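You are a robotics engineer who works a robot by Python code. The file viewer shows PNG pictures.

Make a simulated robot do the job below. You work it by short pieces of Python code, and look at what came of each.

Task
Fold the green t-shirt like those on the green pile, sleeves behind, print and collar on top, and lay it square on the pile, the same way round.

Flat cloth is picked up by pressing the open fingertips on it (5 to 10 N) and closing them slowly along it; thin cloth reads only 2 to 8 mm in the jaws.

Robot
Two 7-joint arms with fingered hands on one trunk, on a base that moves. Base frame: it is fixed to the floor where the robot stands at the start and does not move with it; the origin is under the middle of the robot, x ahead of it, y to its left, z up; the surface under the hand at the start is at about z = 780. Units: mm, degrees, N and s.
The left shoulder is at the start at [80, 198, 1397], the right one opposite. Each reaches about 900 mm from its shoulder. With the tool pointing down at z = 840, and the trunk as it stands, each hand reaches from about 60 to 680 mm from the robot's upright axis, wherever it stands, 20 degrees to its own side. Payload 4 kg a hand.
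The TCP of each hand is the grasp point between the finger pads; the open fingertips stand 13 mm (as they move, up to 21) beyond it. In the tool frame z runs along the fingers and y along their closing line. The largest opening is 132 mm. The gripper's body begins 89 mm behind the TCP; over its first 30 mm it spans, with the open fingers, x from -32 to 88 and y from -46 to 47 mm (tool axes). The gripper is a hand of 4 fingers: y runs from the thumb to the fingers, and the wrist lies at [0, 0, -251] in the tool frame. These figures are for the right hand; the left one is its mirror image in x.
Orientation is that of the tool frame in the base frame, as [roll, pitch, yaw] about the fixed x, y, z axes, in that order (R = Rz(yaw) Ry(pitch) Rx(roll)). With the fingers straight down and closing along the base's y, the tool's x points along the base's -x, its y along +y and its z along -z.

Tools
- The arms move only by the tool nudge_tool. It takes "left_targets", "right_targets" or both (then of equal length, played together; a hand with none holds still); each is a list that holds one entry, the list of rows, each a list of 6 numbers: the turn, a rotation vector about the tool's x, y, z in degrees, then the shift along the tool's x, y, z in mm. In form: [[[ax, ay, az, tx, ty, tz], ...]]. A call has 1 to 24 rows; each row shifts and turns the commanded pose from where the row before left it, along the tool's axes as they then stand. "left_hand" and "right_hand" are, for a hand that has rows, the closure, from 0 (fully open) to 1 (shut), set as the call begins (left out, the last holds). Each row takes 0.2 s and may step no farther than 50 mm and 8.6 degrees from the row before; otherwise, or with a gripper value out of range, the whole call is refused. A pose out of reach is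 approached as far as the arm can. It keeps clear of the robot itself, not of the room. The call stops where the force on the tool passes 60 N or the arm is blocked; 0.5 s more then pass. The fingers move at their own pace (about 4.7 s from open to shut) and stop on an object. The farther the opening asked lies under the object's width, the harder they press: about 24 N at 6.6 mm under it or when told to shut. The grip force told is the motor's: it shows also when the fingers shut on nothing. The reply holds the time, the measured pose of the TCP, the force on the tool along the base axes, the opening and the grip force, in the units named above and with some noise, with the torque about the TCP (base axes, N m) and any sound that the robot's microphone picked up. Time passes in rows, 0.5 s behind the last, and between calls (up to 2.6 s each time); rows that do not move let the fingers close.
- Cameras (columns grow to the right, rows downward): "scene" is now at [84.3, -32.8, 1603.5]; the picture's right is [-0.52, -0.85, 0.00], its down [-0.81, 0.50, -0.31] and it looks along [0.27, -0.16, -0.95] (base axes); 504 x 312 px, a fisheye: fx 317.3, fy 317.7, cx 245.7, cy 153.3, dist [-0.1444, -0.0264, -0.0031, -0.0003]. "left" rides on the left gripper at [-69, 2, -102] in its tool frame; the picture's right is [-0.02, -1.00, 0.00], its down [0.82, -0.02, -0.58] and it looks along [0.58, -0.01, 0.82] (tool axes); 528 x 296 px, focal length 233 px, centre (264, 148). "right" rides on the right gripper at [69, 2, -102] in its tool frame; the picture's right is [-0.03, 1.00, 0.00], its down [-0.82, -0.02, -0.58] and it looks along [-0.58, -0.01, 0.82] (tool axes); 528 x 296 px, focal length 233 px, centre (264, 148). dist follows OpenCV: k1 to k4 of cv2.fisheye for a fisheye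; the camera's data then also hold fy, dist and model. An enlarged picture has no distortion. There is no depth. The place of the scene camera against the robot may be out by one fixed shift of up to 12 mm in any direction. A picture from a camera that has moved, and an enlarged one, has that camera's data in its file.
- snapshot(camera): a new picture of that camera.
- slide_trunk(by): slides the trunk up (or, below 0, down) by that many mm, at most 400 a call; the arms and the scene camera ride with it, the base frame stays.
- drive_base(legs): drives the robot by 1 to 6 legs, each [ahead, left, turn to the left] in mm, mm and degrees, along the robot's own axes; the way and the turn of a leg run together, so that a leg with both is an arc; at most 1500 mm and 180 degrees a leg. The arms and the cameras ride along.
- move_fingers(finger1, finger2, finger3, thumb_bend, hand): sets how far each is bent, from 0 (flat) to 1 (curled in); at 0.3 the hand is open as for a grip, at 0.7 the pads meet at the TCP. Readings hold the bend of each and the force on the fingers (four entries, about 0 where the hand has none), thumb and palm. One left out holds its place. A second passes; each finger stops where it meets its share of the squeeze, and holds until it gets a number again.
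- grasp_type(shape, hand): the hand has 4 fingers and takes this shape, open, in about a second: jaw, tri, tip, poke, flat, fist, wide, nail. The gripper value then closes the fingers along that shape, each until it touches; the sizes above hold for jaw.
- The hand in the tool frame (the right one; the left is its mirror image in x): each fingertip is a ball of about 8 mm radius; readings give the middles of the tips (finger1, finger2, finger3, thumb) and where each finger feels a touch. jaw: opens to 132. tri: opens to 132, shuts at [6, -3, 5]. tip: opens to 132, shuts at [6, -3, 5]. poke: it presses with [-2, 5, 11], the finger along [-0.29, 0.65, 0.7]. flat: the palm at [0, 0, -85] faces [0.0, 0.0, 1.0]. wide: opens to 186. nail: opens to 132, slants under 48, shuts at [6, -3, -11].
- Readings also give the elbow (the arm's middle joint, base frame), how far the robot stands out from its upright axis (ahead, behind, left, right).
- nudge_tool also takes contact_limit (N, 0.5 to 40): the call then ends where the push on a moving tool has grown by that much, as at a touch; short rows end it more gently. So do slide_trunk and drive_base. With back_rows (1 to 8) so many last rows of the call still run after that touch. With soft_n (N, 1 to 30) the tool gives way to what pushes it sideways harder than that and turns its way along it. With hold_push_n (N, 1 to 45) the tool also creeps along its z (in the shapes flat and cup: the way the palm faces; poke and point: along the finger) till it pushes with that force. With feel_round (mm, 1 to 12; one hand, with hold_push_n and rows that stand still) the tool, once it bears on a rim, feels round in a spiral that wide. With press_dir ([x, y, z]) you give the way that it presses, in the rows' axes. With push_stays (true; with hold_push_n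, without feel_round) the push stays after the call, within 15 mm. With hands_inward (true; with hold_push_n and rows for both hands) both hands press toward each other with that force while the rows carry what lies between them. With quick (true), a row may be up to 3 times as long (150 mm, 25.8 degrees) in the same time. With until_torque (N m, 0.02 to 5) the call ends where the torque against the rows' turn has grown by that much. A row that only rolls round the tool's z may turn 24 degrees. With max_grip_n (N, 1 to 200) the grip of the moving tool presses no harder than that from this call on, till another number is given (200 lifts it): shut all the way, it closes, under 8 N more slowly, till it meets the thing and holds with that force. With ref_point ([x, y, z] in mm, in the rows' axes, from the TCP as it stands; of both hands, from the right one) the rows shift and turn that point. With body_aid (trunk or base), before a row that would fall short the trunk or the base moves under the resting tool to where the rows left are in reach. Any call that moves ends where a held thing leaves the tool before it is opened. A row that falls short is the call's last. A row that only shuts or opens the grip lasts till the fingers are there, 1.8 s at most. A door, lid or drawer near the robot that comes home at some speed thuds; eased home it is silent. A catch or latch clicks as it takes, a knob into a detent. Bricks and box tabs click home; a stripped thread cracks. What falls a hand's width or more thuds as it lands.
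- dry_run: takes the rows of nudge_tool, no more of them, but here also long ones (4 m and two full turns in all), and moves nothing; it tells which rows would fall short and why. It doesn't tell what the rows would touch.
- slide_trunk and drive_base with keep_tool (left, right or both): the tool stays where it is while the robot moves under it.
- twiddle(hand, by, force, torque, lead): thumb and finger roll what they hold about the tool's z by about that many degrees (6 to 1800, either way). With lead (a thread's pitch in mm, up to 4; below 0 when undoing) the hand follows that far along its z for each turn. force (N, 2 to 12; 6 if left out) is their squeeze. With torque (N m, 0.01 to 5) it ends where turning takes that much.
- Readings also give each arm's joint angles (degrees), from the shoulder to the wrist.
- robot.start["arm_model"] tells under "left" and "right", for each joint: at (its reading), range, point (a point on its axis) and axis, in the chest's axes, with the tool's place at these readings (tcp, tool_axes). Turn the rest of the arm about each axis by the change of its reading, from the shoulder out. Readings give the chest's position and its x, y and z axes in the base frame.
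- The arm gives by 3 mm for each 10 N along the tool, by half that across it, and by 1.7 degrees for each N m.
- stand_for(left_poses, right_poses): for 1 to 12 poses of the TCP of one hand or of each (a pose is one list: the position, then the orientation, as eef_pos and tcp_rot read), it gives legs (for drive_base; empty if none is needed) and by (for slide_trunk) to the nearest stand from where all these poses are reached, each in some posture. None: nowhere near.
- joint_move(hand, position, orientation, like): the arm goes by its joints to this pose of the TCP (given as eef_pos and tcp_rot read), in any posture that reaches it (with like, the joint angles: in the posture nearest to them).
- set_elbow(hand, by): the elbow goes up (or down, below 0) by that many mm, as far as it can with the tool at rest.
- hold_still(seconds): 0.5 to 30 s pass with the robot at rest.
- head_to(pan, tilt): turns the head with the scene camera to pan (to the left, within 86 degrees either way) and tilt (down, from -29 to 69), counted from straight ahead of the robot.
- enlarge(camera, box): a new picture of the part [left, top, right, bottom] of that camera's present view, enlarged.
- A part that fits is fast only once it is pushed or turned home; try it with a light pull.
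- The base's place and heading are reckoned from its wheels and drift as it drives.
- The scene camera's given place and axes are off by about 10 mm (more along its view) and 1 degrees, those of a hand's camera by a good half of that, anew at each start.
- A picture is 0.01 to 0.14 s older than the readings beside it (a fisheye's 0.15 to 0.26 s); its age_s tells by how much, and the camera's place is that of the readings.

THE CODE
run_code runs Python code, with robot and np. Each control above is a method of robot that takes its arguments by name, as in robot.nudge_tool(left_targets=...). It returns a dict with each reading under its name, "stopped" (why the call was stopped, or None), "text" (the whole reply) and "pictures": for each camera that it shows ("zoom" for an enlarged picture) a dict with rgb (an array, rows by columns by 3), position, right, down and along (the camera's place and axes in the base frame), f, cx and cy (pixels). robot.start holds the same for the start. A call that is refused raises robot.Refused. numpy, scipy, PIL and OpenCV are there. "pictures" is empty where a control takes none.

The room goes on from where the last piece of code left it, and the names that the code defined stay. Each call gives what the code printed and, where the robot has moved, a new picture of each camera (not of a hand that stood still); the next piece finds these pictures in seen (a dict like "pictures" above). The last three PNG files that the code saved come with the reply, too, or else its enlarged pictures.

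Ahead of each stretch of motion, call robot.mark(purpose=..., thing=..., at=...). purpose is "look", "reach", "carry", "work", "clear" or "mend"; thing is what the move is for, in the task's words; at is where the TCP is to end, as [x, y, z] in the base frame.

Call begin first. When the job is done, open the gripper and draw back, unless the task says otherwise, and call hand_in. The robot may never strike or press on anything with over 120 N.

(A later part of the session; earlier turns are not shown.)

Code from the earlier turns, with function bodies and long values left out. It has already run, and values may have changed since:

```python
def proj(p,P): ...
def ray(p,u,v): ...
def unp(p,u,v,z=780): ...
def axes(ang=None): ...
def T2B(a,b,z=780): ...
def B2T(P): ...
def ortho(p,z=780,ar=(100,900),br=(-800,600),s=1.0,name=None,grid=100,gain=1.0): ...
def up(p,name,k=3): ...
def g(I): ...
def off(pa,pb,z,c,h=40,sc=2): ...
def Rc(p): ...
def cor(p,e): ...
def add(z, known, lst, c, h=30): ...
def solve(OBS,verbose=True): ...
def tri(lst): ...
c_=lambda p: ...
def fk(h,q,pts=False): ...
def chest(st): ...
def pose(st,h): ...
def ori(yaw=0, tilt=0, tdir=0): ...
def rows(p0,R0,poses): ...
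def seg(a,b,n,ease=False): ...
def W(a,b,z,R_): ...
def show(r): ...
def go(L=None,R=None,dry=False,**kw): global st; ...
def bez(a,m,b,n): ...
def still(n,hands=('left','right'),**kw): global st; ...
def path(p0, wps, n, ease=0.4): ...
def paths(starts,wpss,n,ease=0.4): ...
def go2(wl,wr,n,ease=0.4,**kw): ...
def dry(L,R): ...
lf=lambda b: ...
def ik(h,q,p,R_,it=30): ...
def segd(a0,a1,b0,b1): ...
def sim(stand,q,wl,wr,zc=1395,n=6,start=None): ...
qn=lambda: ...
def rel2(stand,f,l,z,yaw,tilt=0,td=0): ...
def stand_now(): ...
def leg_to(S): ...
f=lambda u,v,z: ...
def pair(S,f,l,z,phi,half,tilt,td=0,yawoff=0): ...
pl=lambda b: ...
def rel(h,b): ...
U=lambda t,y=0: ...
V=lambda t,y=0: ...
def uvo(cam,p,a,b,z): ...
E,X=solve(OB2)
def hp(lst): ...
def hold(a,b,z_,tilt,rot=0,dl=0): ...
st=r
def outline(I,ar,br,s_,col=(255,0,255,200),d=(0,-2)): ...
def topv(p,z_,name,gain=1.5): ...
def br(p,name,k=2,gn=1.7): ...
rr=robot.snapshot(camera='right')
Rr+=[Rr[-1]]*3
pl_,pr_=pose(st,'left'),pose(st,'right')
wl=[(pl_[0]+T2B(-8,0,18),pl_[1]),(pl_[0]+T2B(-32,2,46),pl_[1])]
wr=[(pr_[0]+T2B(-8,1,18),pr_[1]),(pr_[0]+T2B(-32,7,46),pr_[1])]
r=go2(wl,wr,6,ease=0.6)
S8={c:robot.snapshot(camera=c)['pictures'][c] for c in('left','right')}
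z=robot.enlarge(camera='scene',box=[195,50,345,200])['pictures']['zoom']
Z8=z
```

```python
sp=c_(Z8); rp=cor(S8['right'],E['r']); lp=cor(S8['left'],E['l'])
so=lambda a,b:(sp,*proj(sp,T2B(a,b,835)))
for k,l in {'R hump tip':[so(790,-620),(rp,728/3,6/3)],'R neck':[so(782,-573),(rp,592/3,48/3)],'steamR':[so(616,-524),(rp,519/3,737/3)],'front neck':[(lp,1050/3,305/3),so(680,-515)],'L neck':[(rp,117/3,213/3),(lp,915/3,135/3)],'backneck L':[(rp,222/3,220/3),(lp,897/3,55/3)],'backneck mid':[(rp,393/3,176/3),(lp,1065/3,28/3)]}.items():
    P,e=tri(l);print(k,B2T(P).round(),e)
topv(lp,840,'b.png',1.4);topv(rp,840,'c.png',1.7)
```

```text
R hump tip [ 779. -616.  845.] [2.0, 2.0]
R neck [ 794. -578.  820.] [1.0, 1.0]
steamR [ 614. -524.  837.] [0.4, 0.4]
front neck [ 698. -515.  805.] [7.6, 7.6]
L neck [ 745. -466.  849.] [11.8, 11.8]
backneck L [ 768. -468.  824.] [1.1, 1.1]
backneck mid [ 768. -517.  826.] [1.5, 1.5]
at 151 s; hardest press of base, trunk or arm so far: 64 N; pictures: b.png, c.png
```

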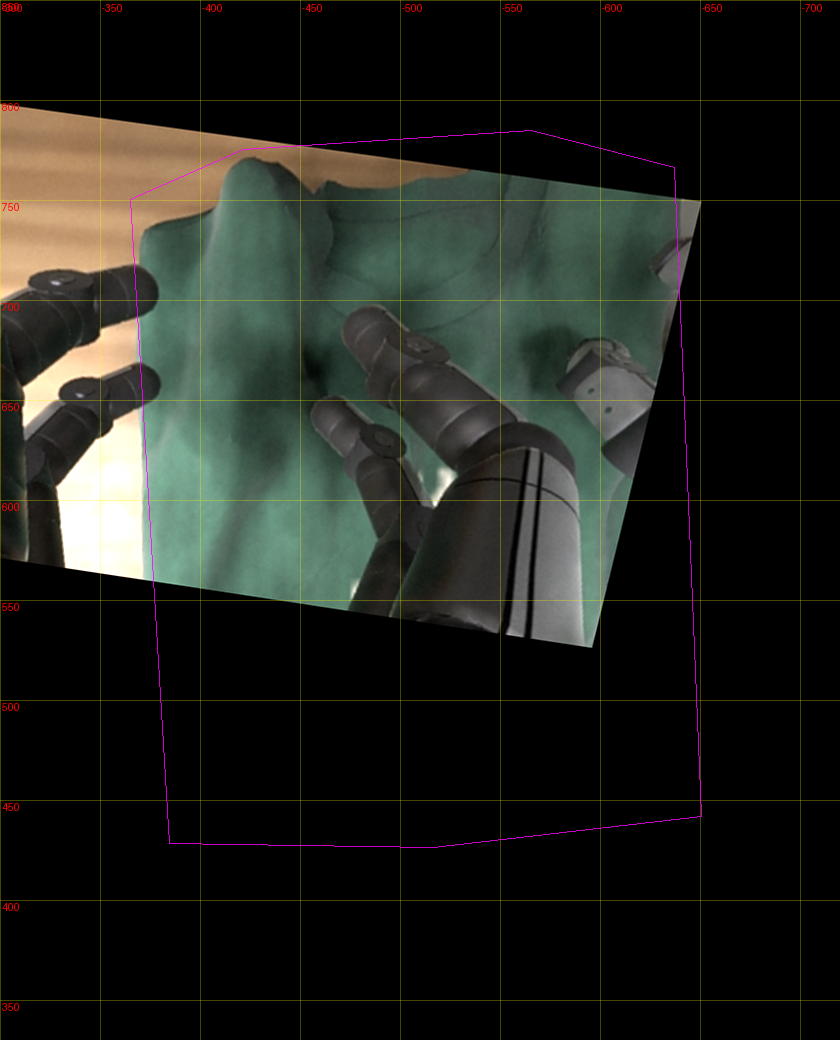

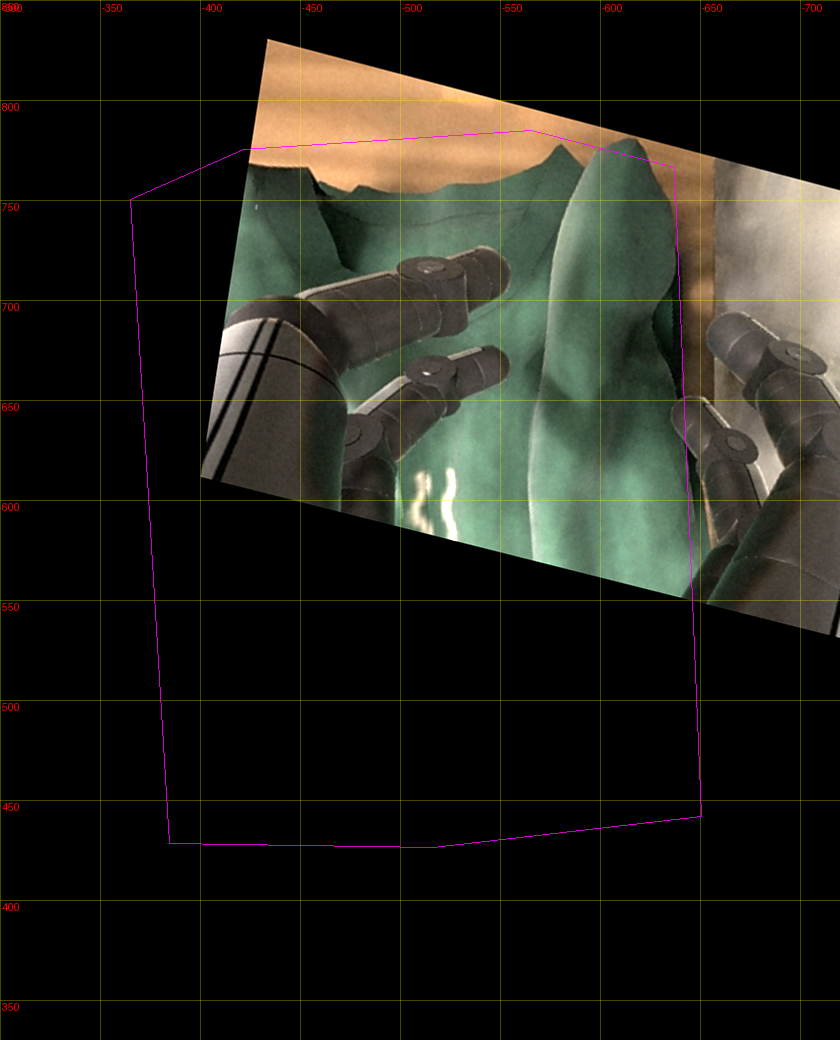

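```python
UL=U(44,-10);VR=V(44,-20)
wl=[W(680,-414,890,U(42,-10)),W(700,-411,882,UL)]; wr=[W(685,-603,892,V(42,-17)),W(705,-607,884,VR)]
wl2=wl+[W(706,-402,849,UL),W(707,-385,848,UL)]; wr2=wr+[W(711,-615,849,VR),W(711,-632,848,VR)]
sim(stand_now(),qn(),wl2,wr2,zc=1356); t=dry(wl2,wr2);print(t)
if 'every row' in t:
    robot.mark(purpose='mend',thing='folded green t-shirt',at=T2B(706,-402,850).round().tolist())
    r=go2(wl,wr,9,ease=0.6,left_hand=0.94,right_hand=0.94)
    if not r['stopped']:
        r=go2([W(706,-402,848,UL)],[W(711,-615,850,VR)],7,ease=0,contact_limit=6)
    S9={c:robot.snapshot(camera=c)['pictures'][c] for c in('left','right')}
    br(S9['right'],'c.png',3); br(S9['left'],'b.png',3,1.4)
```

```text
L [-18, 9, 24, 65, 143, 70, -82] 0 [514, -385, 1077] | R [-10, 16, 28, 49, 153, 61, -91] 0 [524, -554, 1079] | gap 168
L [-17, 13, 21, 62, 144, 64, -80] 0 [528, -381, 1063] | R [-11, 22, 23, 44, 150, 55, -82] 0 [541, -547, 1065] | gap 165
L [-16, 15, 17, 58, 146, 57, -77] 0 [534, -372, 1030] | R [-11, 28, 16, 37, 151, 46, -77] 0 [547, -555, 1030] | gap 182
L [-14, 13, 17, 59, 147, 57, -80] 0 [535, -355, 1029] | R [-9, 29, 15, 36, 153, 45, -80] 0 [547, -572, 1029] | gap 215
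every row is in reach
t 153.2 stopped None
left [ 699.9 -410.7  881.8] [179.7, 43.9, 145.4] F [-4.3, -0.2, 1.2] w 7.5 g 0.1 ff [0.0, 0.0, 0.0, 0.0, 0.1, 0.0] q [-17.5, 11.4, 21.5, 62.8, 143.2, 65.1, -80.1]
right [ 704.4 -606.7  884. ] [-179.8, -43.9, -45.0] F [-0.1, 1.5, -0.3] w 8.4 g 0.1 ff [0.0, 0.0, 0.1, 0.1, 0.0, 0.1] q [-11.4, 19.9, 24.5, 45.6, 149.5, 56.2, -82.1]
["left joints allow a turn about the tool's z of: [90.0, -250.0]", "right joints allow a turn about the tool's z of: [250.0, -90.0]", 'hardest press of base, trunk or arm so far: 64 N', 'stops so far: 2']
chest [  11. -305. 1356.] [-120.9, -279.7, -39.6]
t 155.4 stopped stopped in row 7 (right hand): the force on the tool changed by as much as was asked; the commanded pose now lies on the row's line, as far along as the tool got
left [ 705.7 -402.6  853.8] [-179.2, 44.5, 146.2] F [-3.8, 0.2, 3.0] w 7.2 g 0.1 ff [0.1, 0.0, 0.1, 0.1, 0.0, 0.0] q [-16.0, 13.1, 18.0, 59.5, 145.7, 57.8, -77.1]
right [ 711.7 -614.5  856.6] [-179.7, -44.1, -45.1] F [-1.2, 0.9, 4.7] w 7.8 g 0.1 ff [0.0, 0.0, 0.0, 0.0, 0.1, 0.0] q [-10.6, 25.5, 18.3, 39.8, 150.8, 48.5, -78.6]
["left joints allow a turn about the tool's z of: [100.0, -250.0]", "right joints allow a turn about the tool's z of: [250.0, -100.0]", 'hardest press of base, trunk or arm so far: 64 N', 'stops so far: 2', "stopped in row 7 (right hand): the force on the tool changed by as much as was asked; the commanded pose now lies on the row's line, as far along as the tool got"]
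chest [   9. -304. 1356.] [-120.9, -279.7, -39.6]
at 157 s; hardest press of base, trunk or arm so far: 64 N; pictures: scene, right, left, c.png, b.png
```

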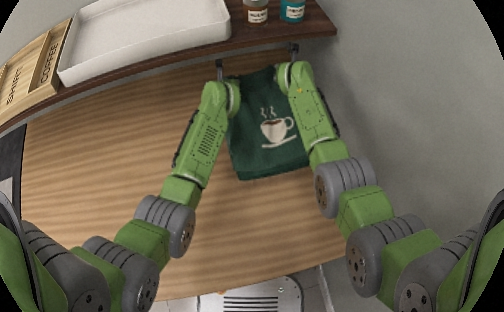

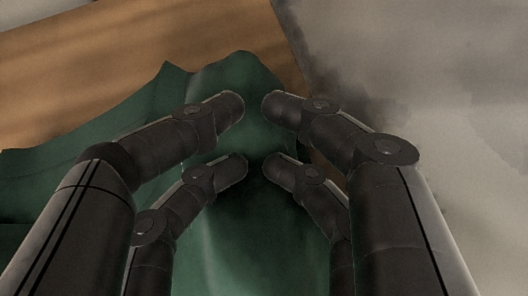

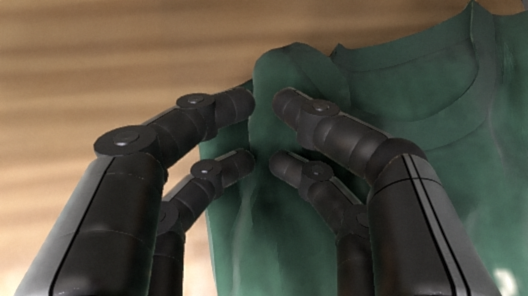

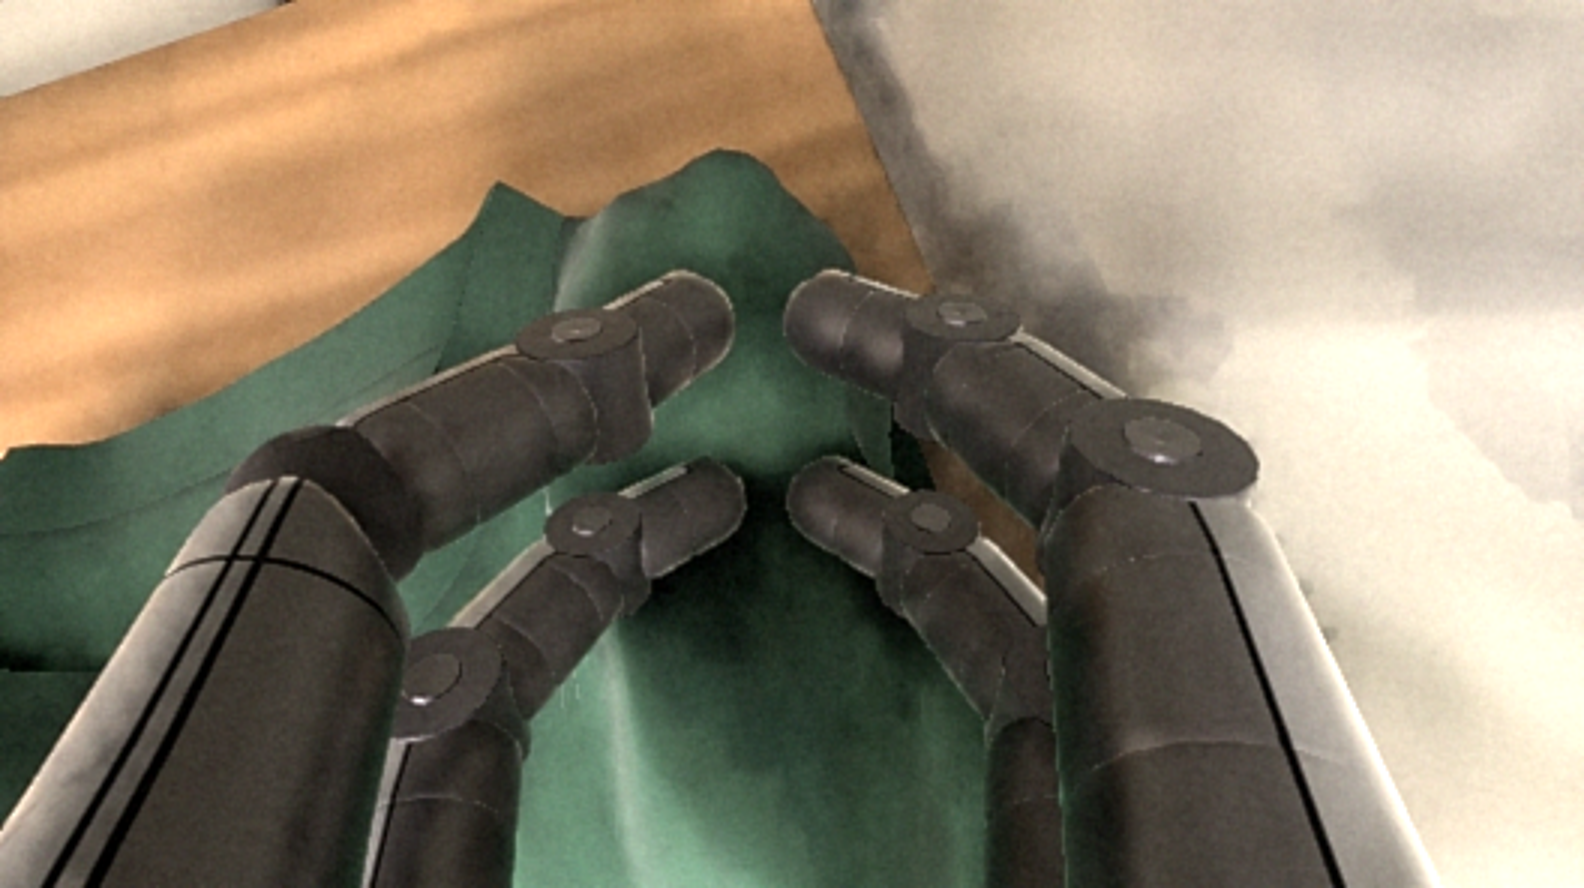

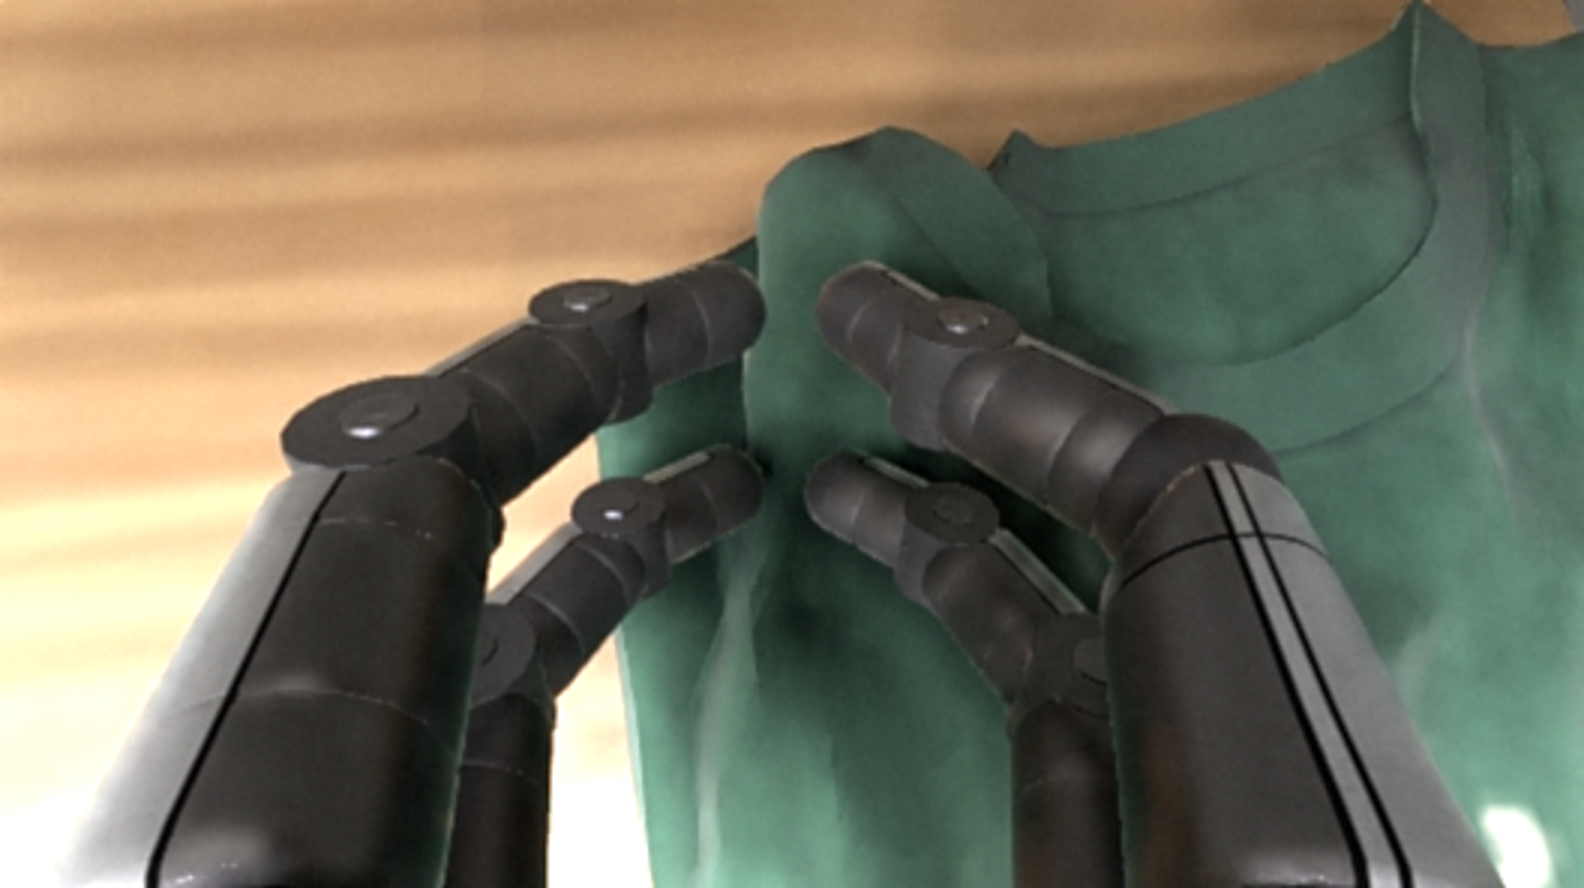

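```python
robot.mark(purpose='mend',thing='folded green t-shirt',at=T2B(706,-384,851).round().tolist())
pl_,pr_=pose(st,'left'),pose(st,'right')
r=go(seg(pl_,(pl_[0]+T2B(0,19,-2.5),pl_[1]),7),seg(pr_,(pr_[0]+T2B(0,-14,-2.5),pr_[1]),7))
S9={c:robot.snapshot(camera=c)['pictures'][c] for c in('left','right')}
br(S9['right'],'c.png',3); br(S9['left'],'b.png',3,1.4)
z=robot.enlarge(camera='scene',box=[195,50,345,200])['pictures']['zoom']
topv(c_(z),830,'a.png')
```

```text
t 159.4 stopped None
left [ 704.6 -383.4  850.8] [-179.8, 44.0, 145.8] F [-3.8, -2.4, 1.1] w 7.5 g 0.1 ff [0.0, 0.0, 0.1, 0.0, 0.0, 0.1] q [-14.1, 10.9, 18.9, 61.2, 147.0, 58.3, -79.9]
right [ 711.6 -626.8  855.6] [-179.4, -44.1, -45.2] F [1.0, 2.9, 4.2] w 8.1 g 0.0 ff [0.0, 0.0, 0.1, 0.0, 0.1, 0.0] q [-9.1, 25.7, 18.1, 39.5, 152.7, 47.6, -80.3]
["left joints allow a turn about the tool's z of: [90.0, -250.0]", "right joints allow a turn about the tool's z of: [250.0, -100.0]", 'hardest press of base, trunk or arm so far: 64 N', 'stops so far: 2']
chest [  10. -304. 1356.] [-120.9, -279.7, -39.6]
at 163 s; hardest press of base, trunk or arm so far: 64 N; pictures: scene, right, left, c.png, b.png, a.png
```

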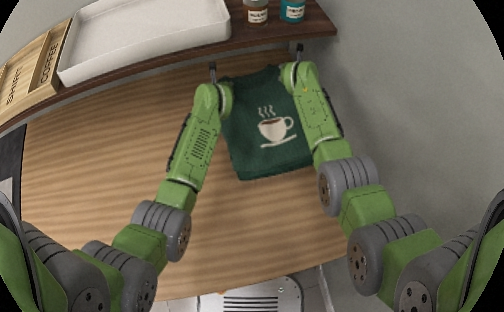

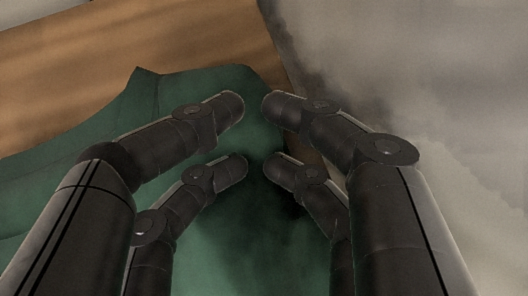

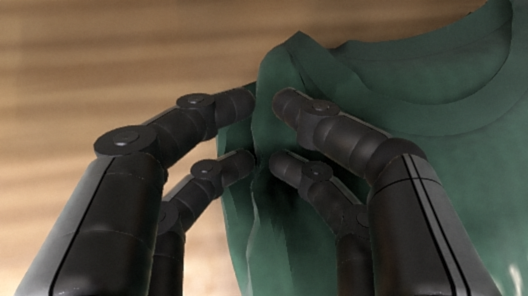

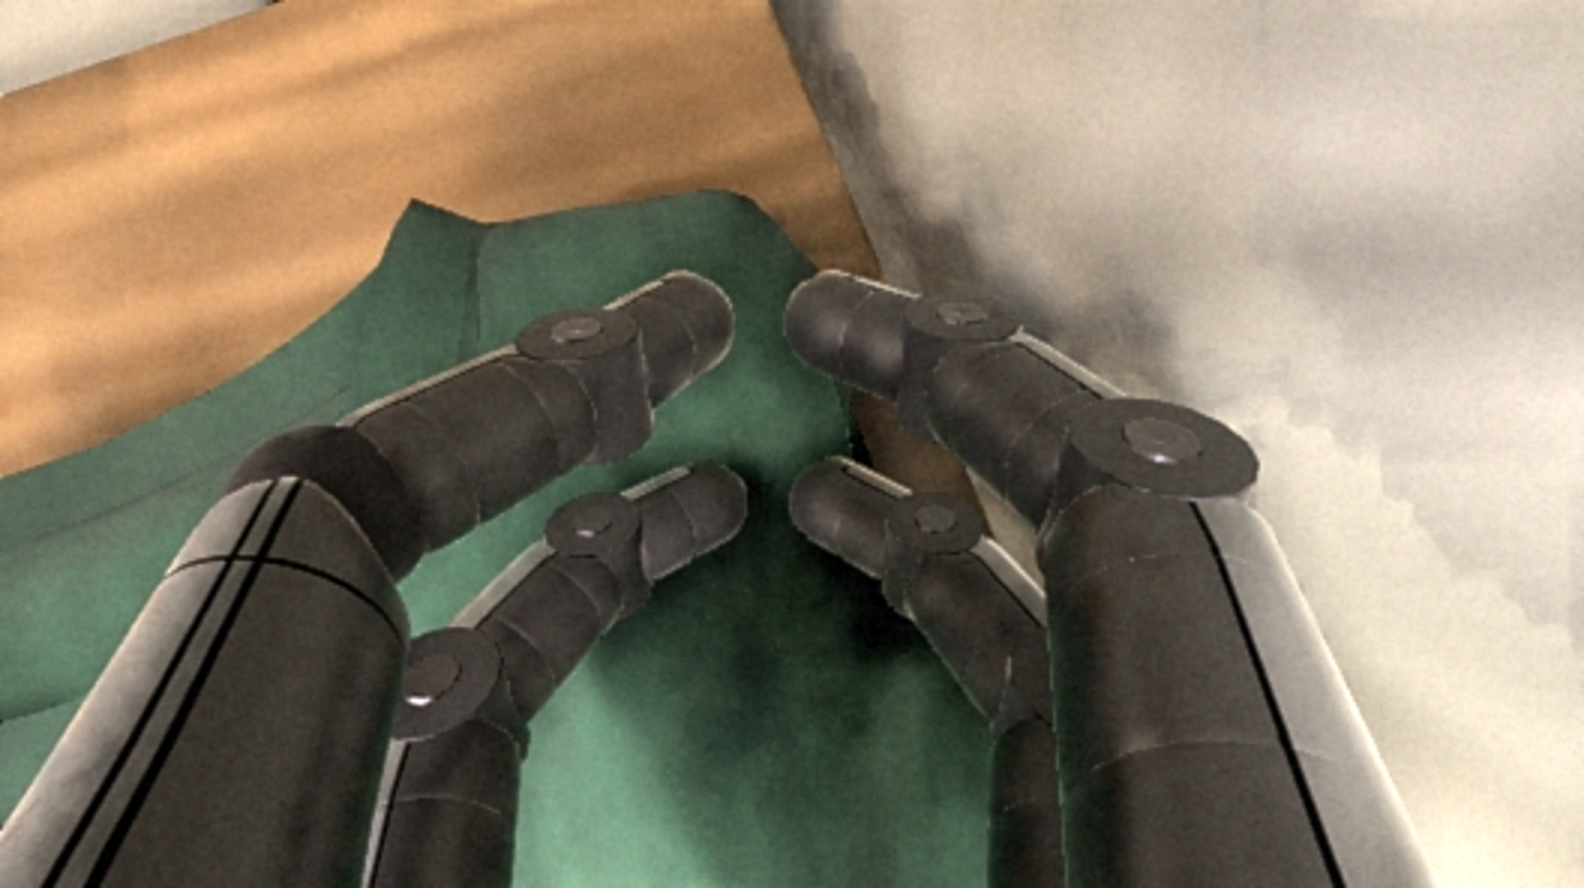

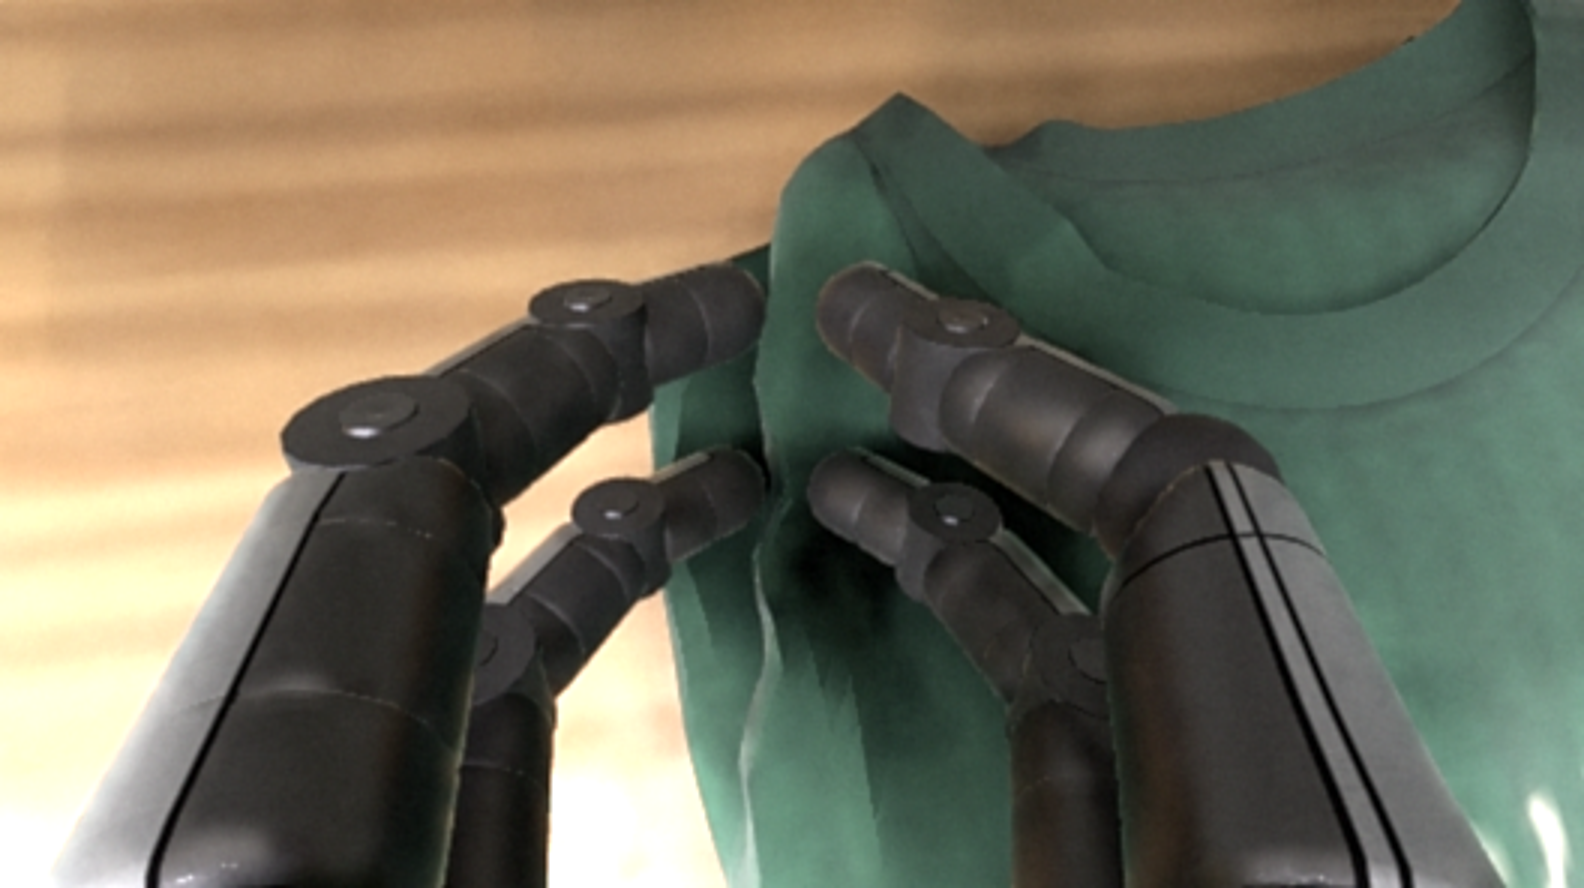

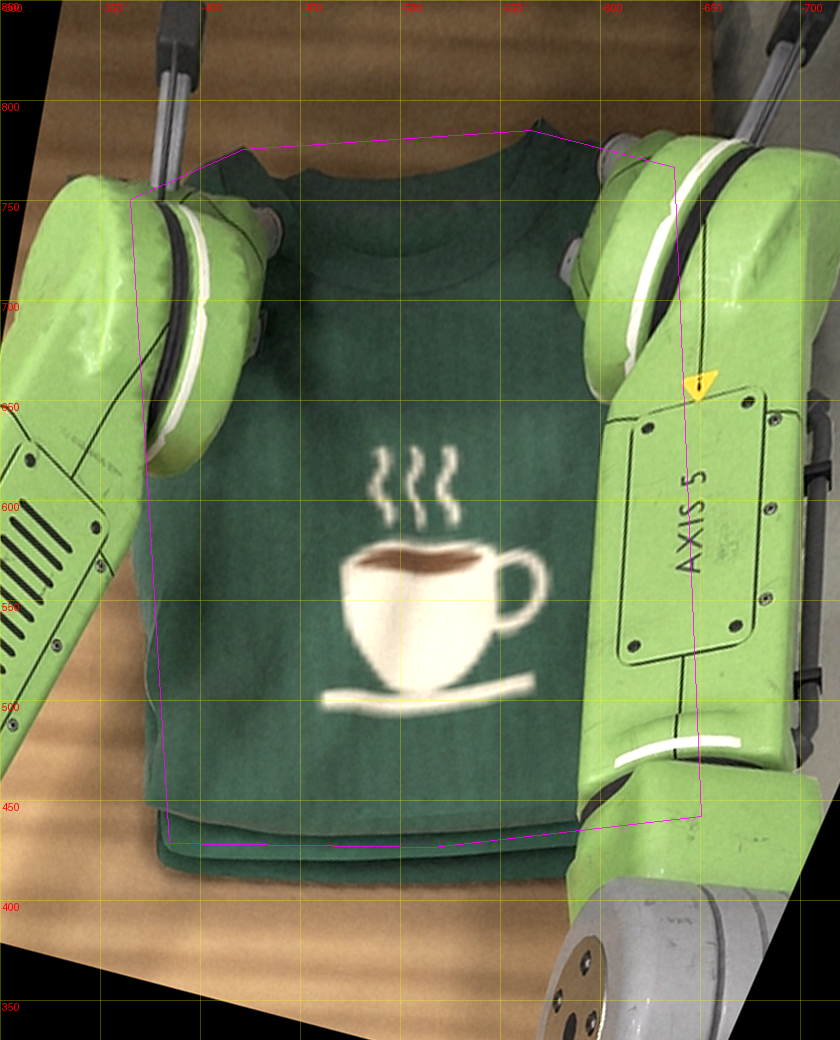

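```python
robot.mark(purpose='clear',thing='folded green t-shirt',at=T2B(650,-384,915).round().tolist())
pl_,pr_=pose(st,'left'),pose(st,'right')
wl=[(pl_[0]+T2B(-5,0,20),pl_[1]),(pl_[0]+T2B(-55,0,65),pl_[1])]
wr=[(pr_[0]+T2B(-6,1,20),pr_[1]),(pr_[0]+T2B(-56,14,62),pr_[1])]
r=go2(wl,wr,8,ease=0.6)
S10={c:robot.snapshot(camera=c)['pictures'][c] for c in('left','right')}
br(S10['right'],'c.png',3); br(S10['left'],'b.png',3,1.4)
z=robot.enlarge(camera='scene',box=[195,50,345,200])['pictures']['zoom']; Z10=z
topv(c_(z),830,'a.png')
```

```text
t 166.3 stopped None
left [ 649.5 -382.9  914.5] [180.0, 44.0, 145.6] F [-1.2, -1.0, 0.2] w 7.5 g 0.2 ff [0.0, 0.0, 0.1, 0.1, 0.0, 0.1] q [-17.9, -2.9, 30.0, 77.4, 141.3, 75.3, -86.1]
right [ 655.5 -614.   915. ] [-179.7, -44.1, -45.0] F [0.7, 1.8, -0.1] w 8.7 g 0.0 ff [0.0, 0.1, 0.1, 0.0, 0.1, 0.0] q [-10.1, 4.8, 35.4, 59.0, 149.2, 66.5, -89.8]
["left joints allow a turn about the tool's z of: [90.0, -260.0]", "right joints allow a turn about the tool's z of: [260.0, -80.0]", 'hardest press of base, trunk or arm so far: 64 N', 'stops so far: 2']
chest [  10. -305. 1356.] [-120.9, -279.7, -39.6]
at 166 s; hardest press of base, trunk or arm so far: 64 N; pictures: scene, right, left, c.png, b.png, a.png
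```

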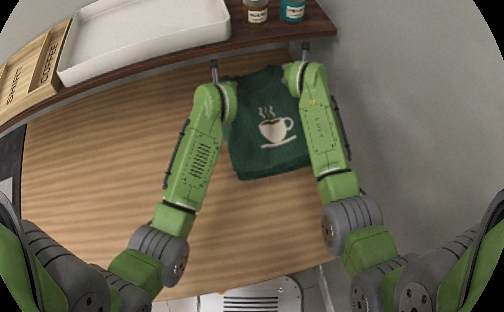

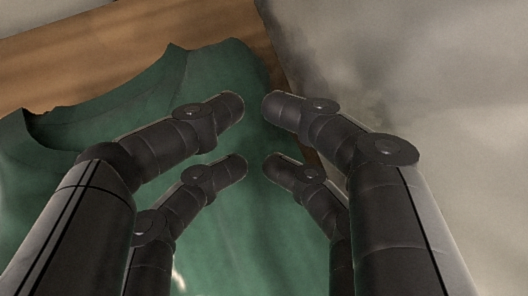

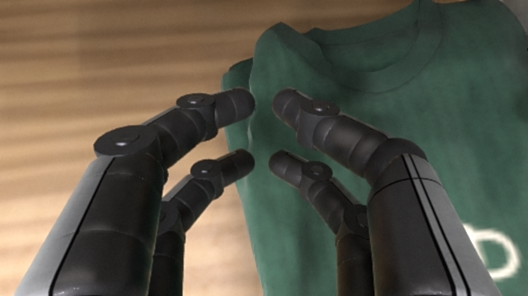

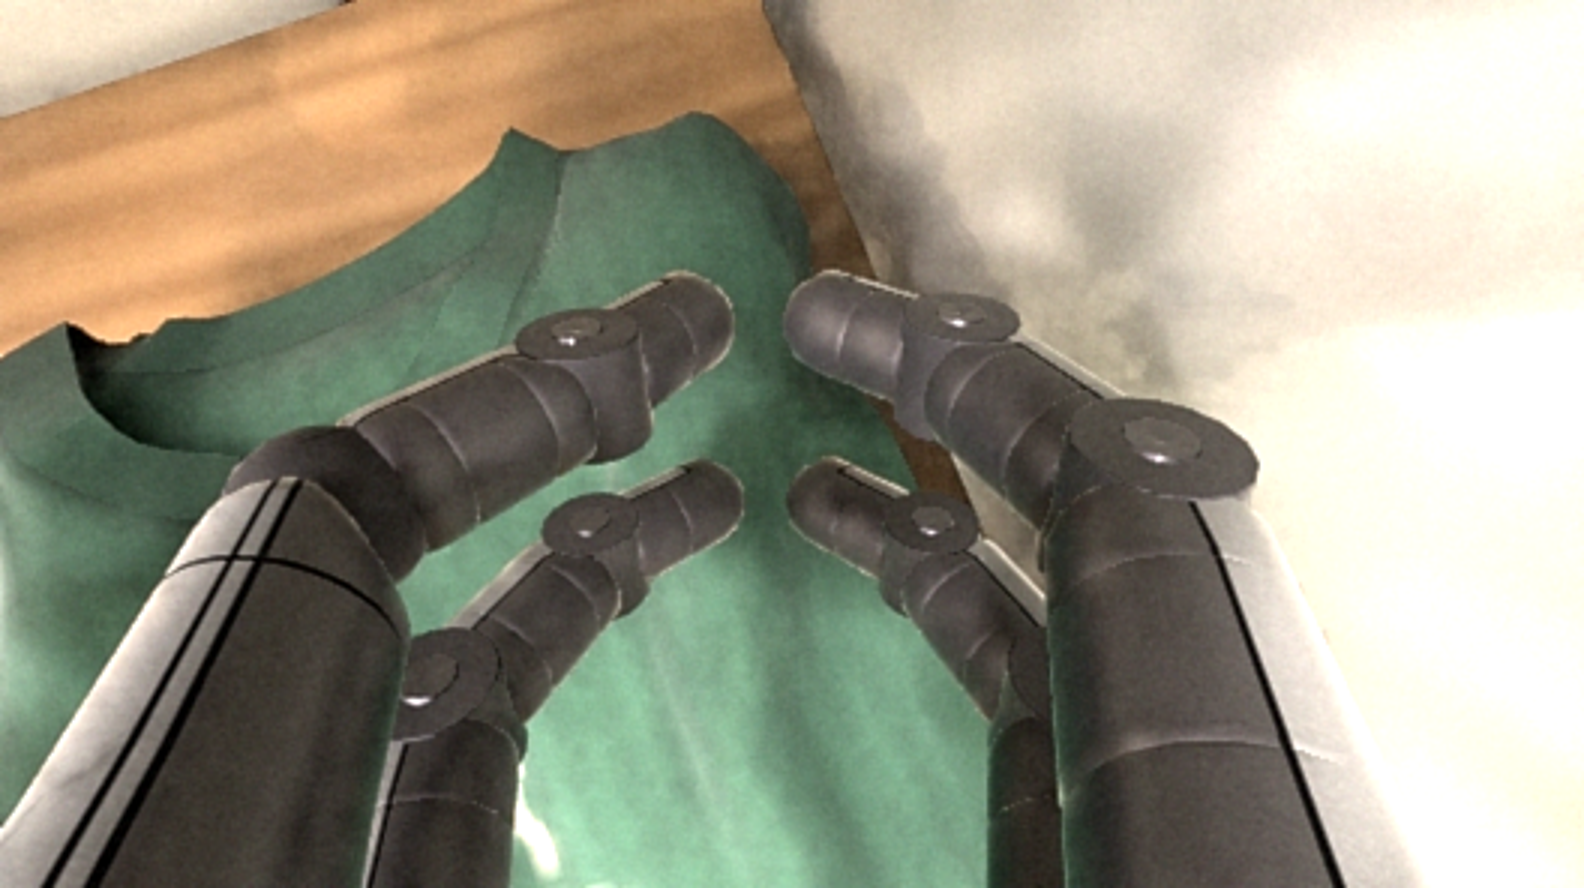

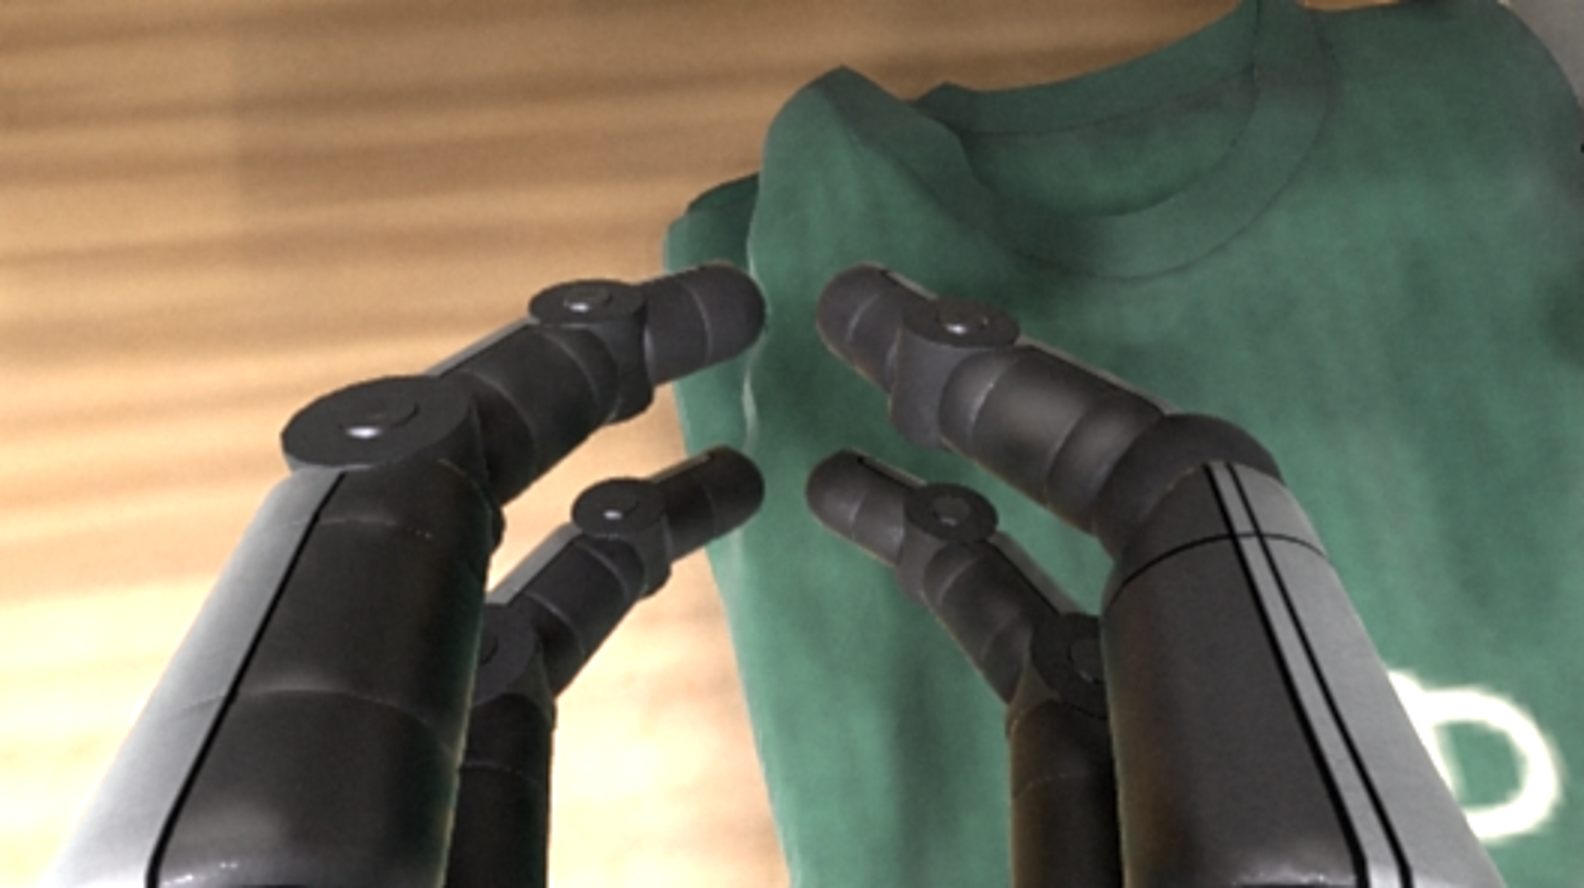

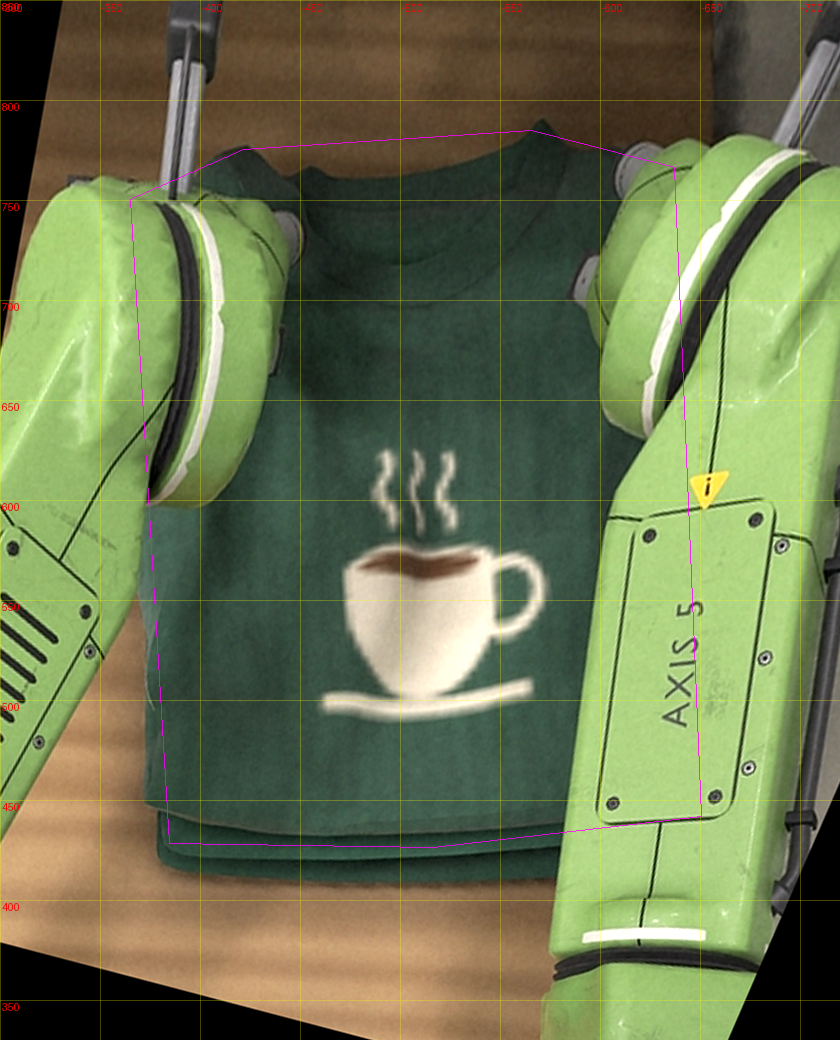

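```python
sp=c_(Z10); rp=cor(S10['right'],E['r']); lp=cor(S10['left'],E['l'])
so=lambda a,b:(sp,*proj(sp,T2B(a,b,830)))
for k,l in {'L neck':[(lp,843/3,67/3),(rp,67/3,323/3),so(777,-422)],'R neck':[(rp,513/3,128/3),so(790,-571)],'backneck L':[(lp,945/3,83/3),(rp,170/3,320/3),so(767,-455)],'handle':[(lp,1550/3,775/3),so(553,-569)],'R shoulder':[(rp,697/3,112/3),(lp,1490/3,-2/3)]}.items():
    P,e=tri(l);print(k,B2T(P).round(),e)
topv(lp,828,'b.png',1.4);topv(rp,828,'c.png',1.7)
```

```text
L neck [ 783. -423.  823.] [1.1, 1.2, 0.7]
R neck [ 797. -574.  820.] [1.2, 1.2]
backneck L [ 771. -456.  825.] [1.1, 1.4, 0.4]
handle [ 543. -564.  849.] [1.1, 1.1]
R shoulder [ 767. -631.  838.] [0.8, 0.8]
at 166 s; hardest press of base, trunk or arm so far: 64 N; pictures: b.png, c.png
```

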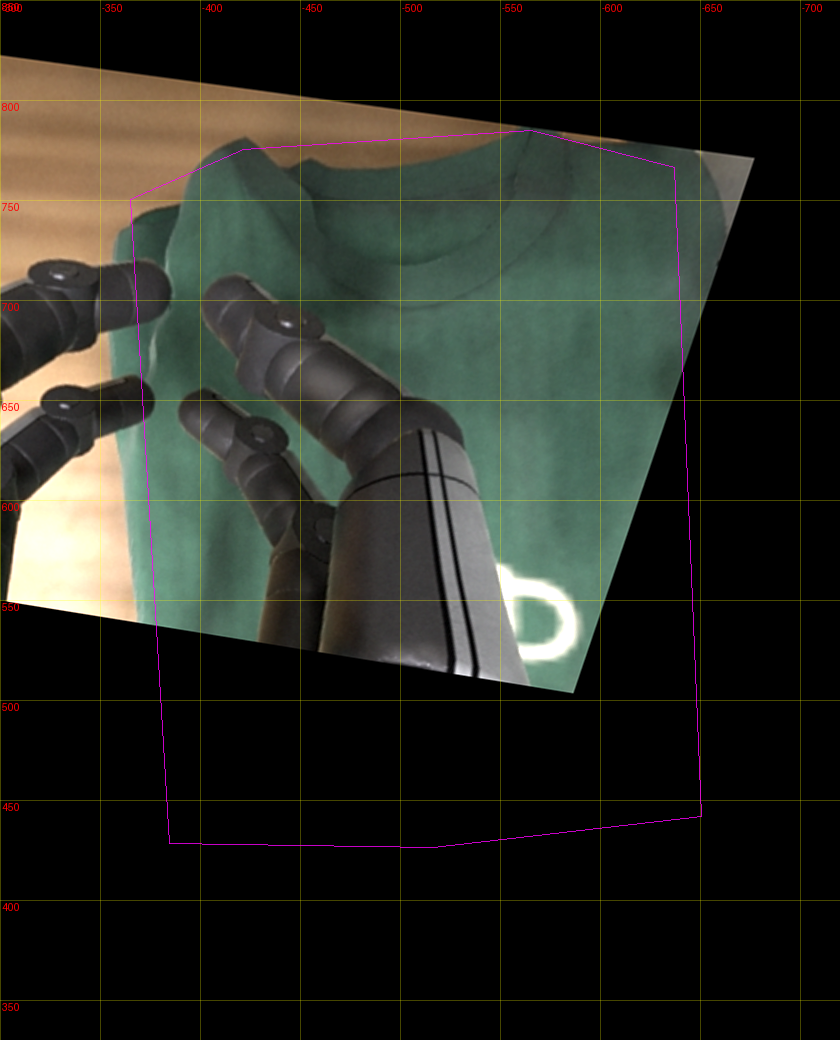

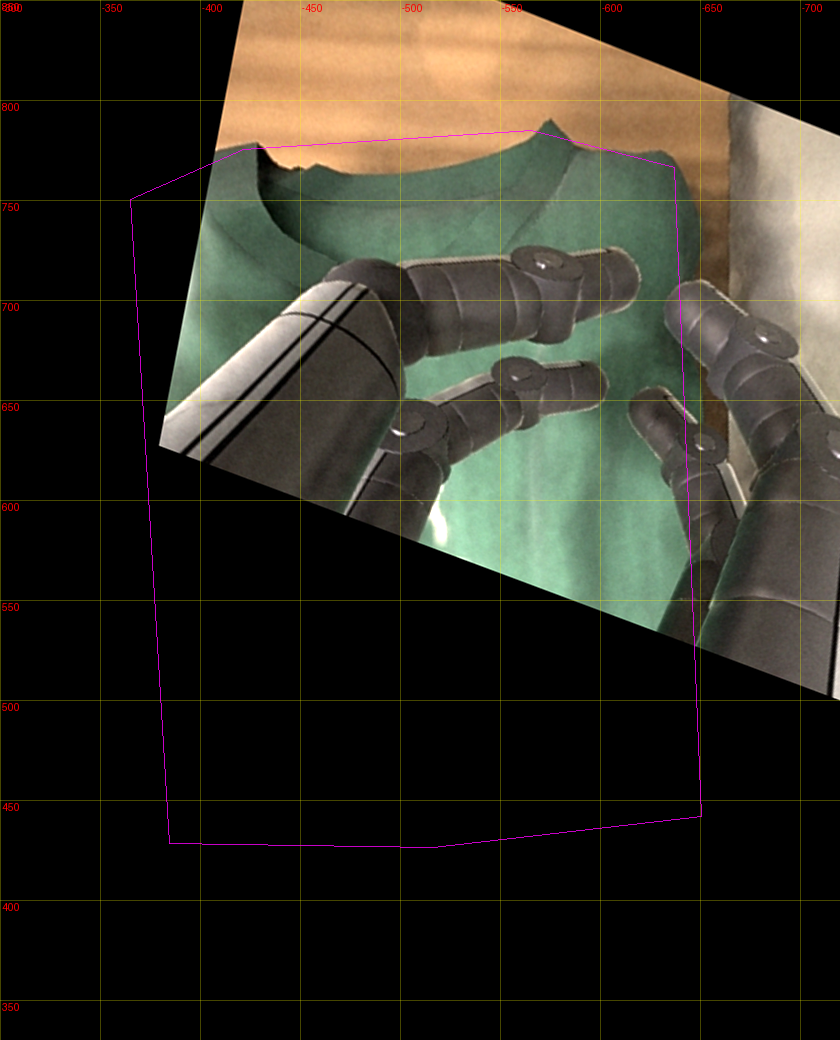

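```python
wl=[W(580,-345,925,U(41,-12)),W(535,-270,965,U(30,-15))]
wr=[W(578,-580,927,V(41,-19)),W(505,-560,1000,V(28,-16))]
sim(stand_now(),qn(),wl,wr,zc=1356); t=dry(wl,wr);print(t)
if 'every row' in t:
    robot.mark(purpose='clear',thing='folded green t-shirt',at=T2B(535,-270,965).round().tolist())
    r=go2(wl,wr,20,ease=0.6,left_hand=0,right_hand=0)
    z=robot.enlarge(camera='scene',box=[195,50,345,200])['pictures']['zoom']; Z11=z
    br(z,'b.png',2,1.5); topv(c_(z),830,'a.png')
```

```text
L [-17, -18, 36, 91, 142, 84, -94] 0 [419, -311, 1115] | R [-13, -12, 44, 73, 146, 78, -94] 0 [422, -526, 1117] | gap 214
L [-5, -28, 49, 99, 142, 109, -120] 0 [414, -237, 1183] | R [-13, -21, 63, 78, 136, 114, -115] 0 [392, -527, 1222] | gap 294
every row is in reach
t 171.1 stopped None
left [ 535.8 -269.2  964.9] [-179.5, 30.3, 140.4] F [-3.1, -1.9, -2.2] w 131.7 g 0.1 ff [0.0, 0.0, 0.1, 0.0, 0.1, 0.0] q [-5.0, -28.6, 48.8, 99.3, 143.3, 108.3, -120.4]
right [ 504.2 -560.4  999.2] [179.6, -27.8, -40.1] F [0.0, 0.1, -0.3] w 132.0 g 0.1 ff [0.0, 0.0, 0.1, 0.1, 0.0, 0.0] q [-13.0, -22.2, 63.9, 78.7, 135.7, 114.0, -115.9]
["left joints allow a turn about the tool's z of: [50.0, -300.0]", "right joints allow a turn about the tool's z of: [300.0, -60.0]", 'hardest press of base, trunk or arm so far: 64 N', 'stops so far: 2']
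chest [   9. -304. 1356.] [-120.9, -279.7, -39.6]
at 171 s; hardest press of base, trunk or arm so far: 64 N; pictures: scene, right, left, b.png, a.png
```

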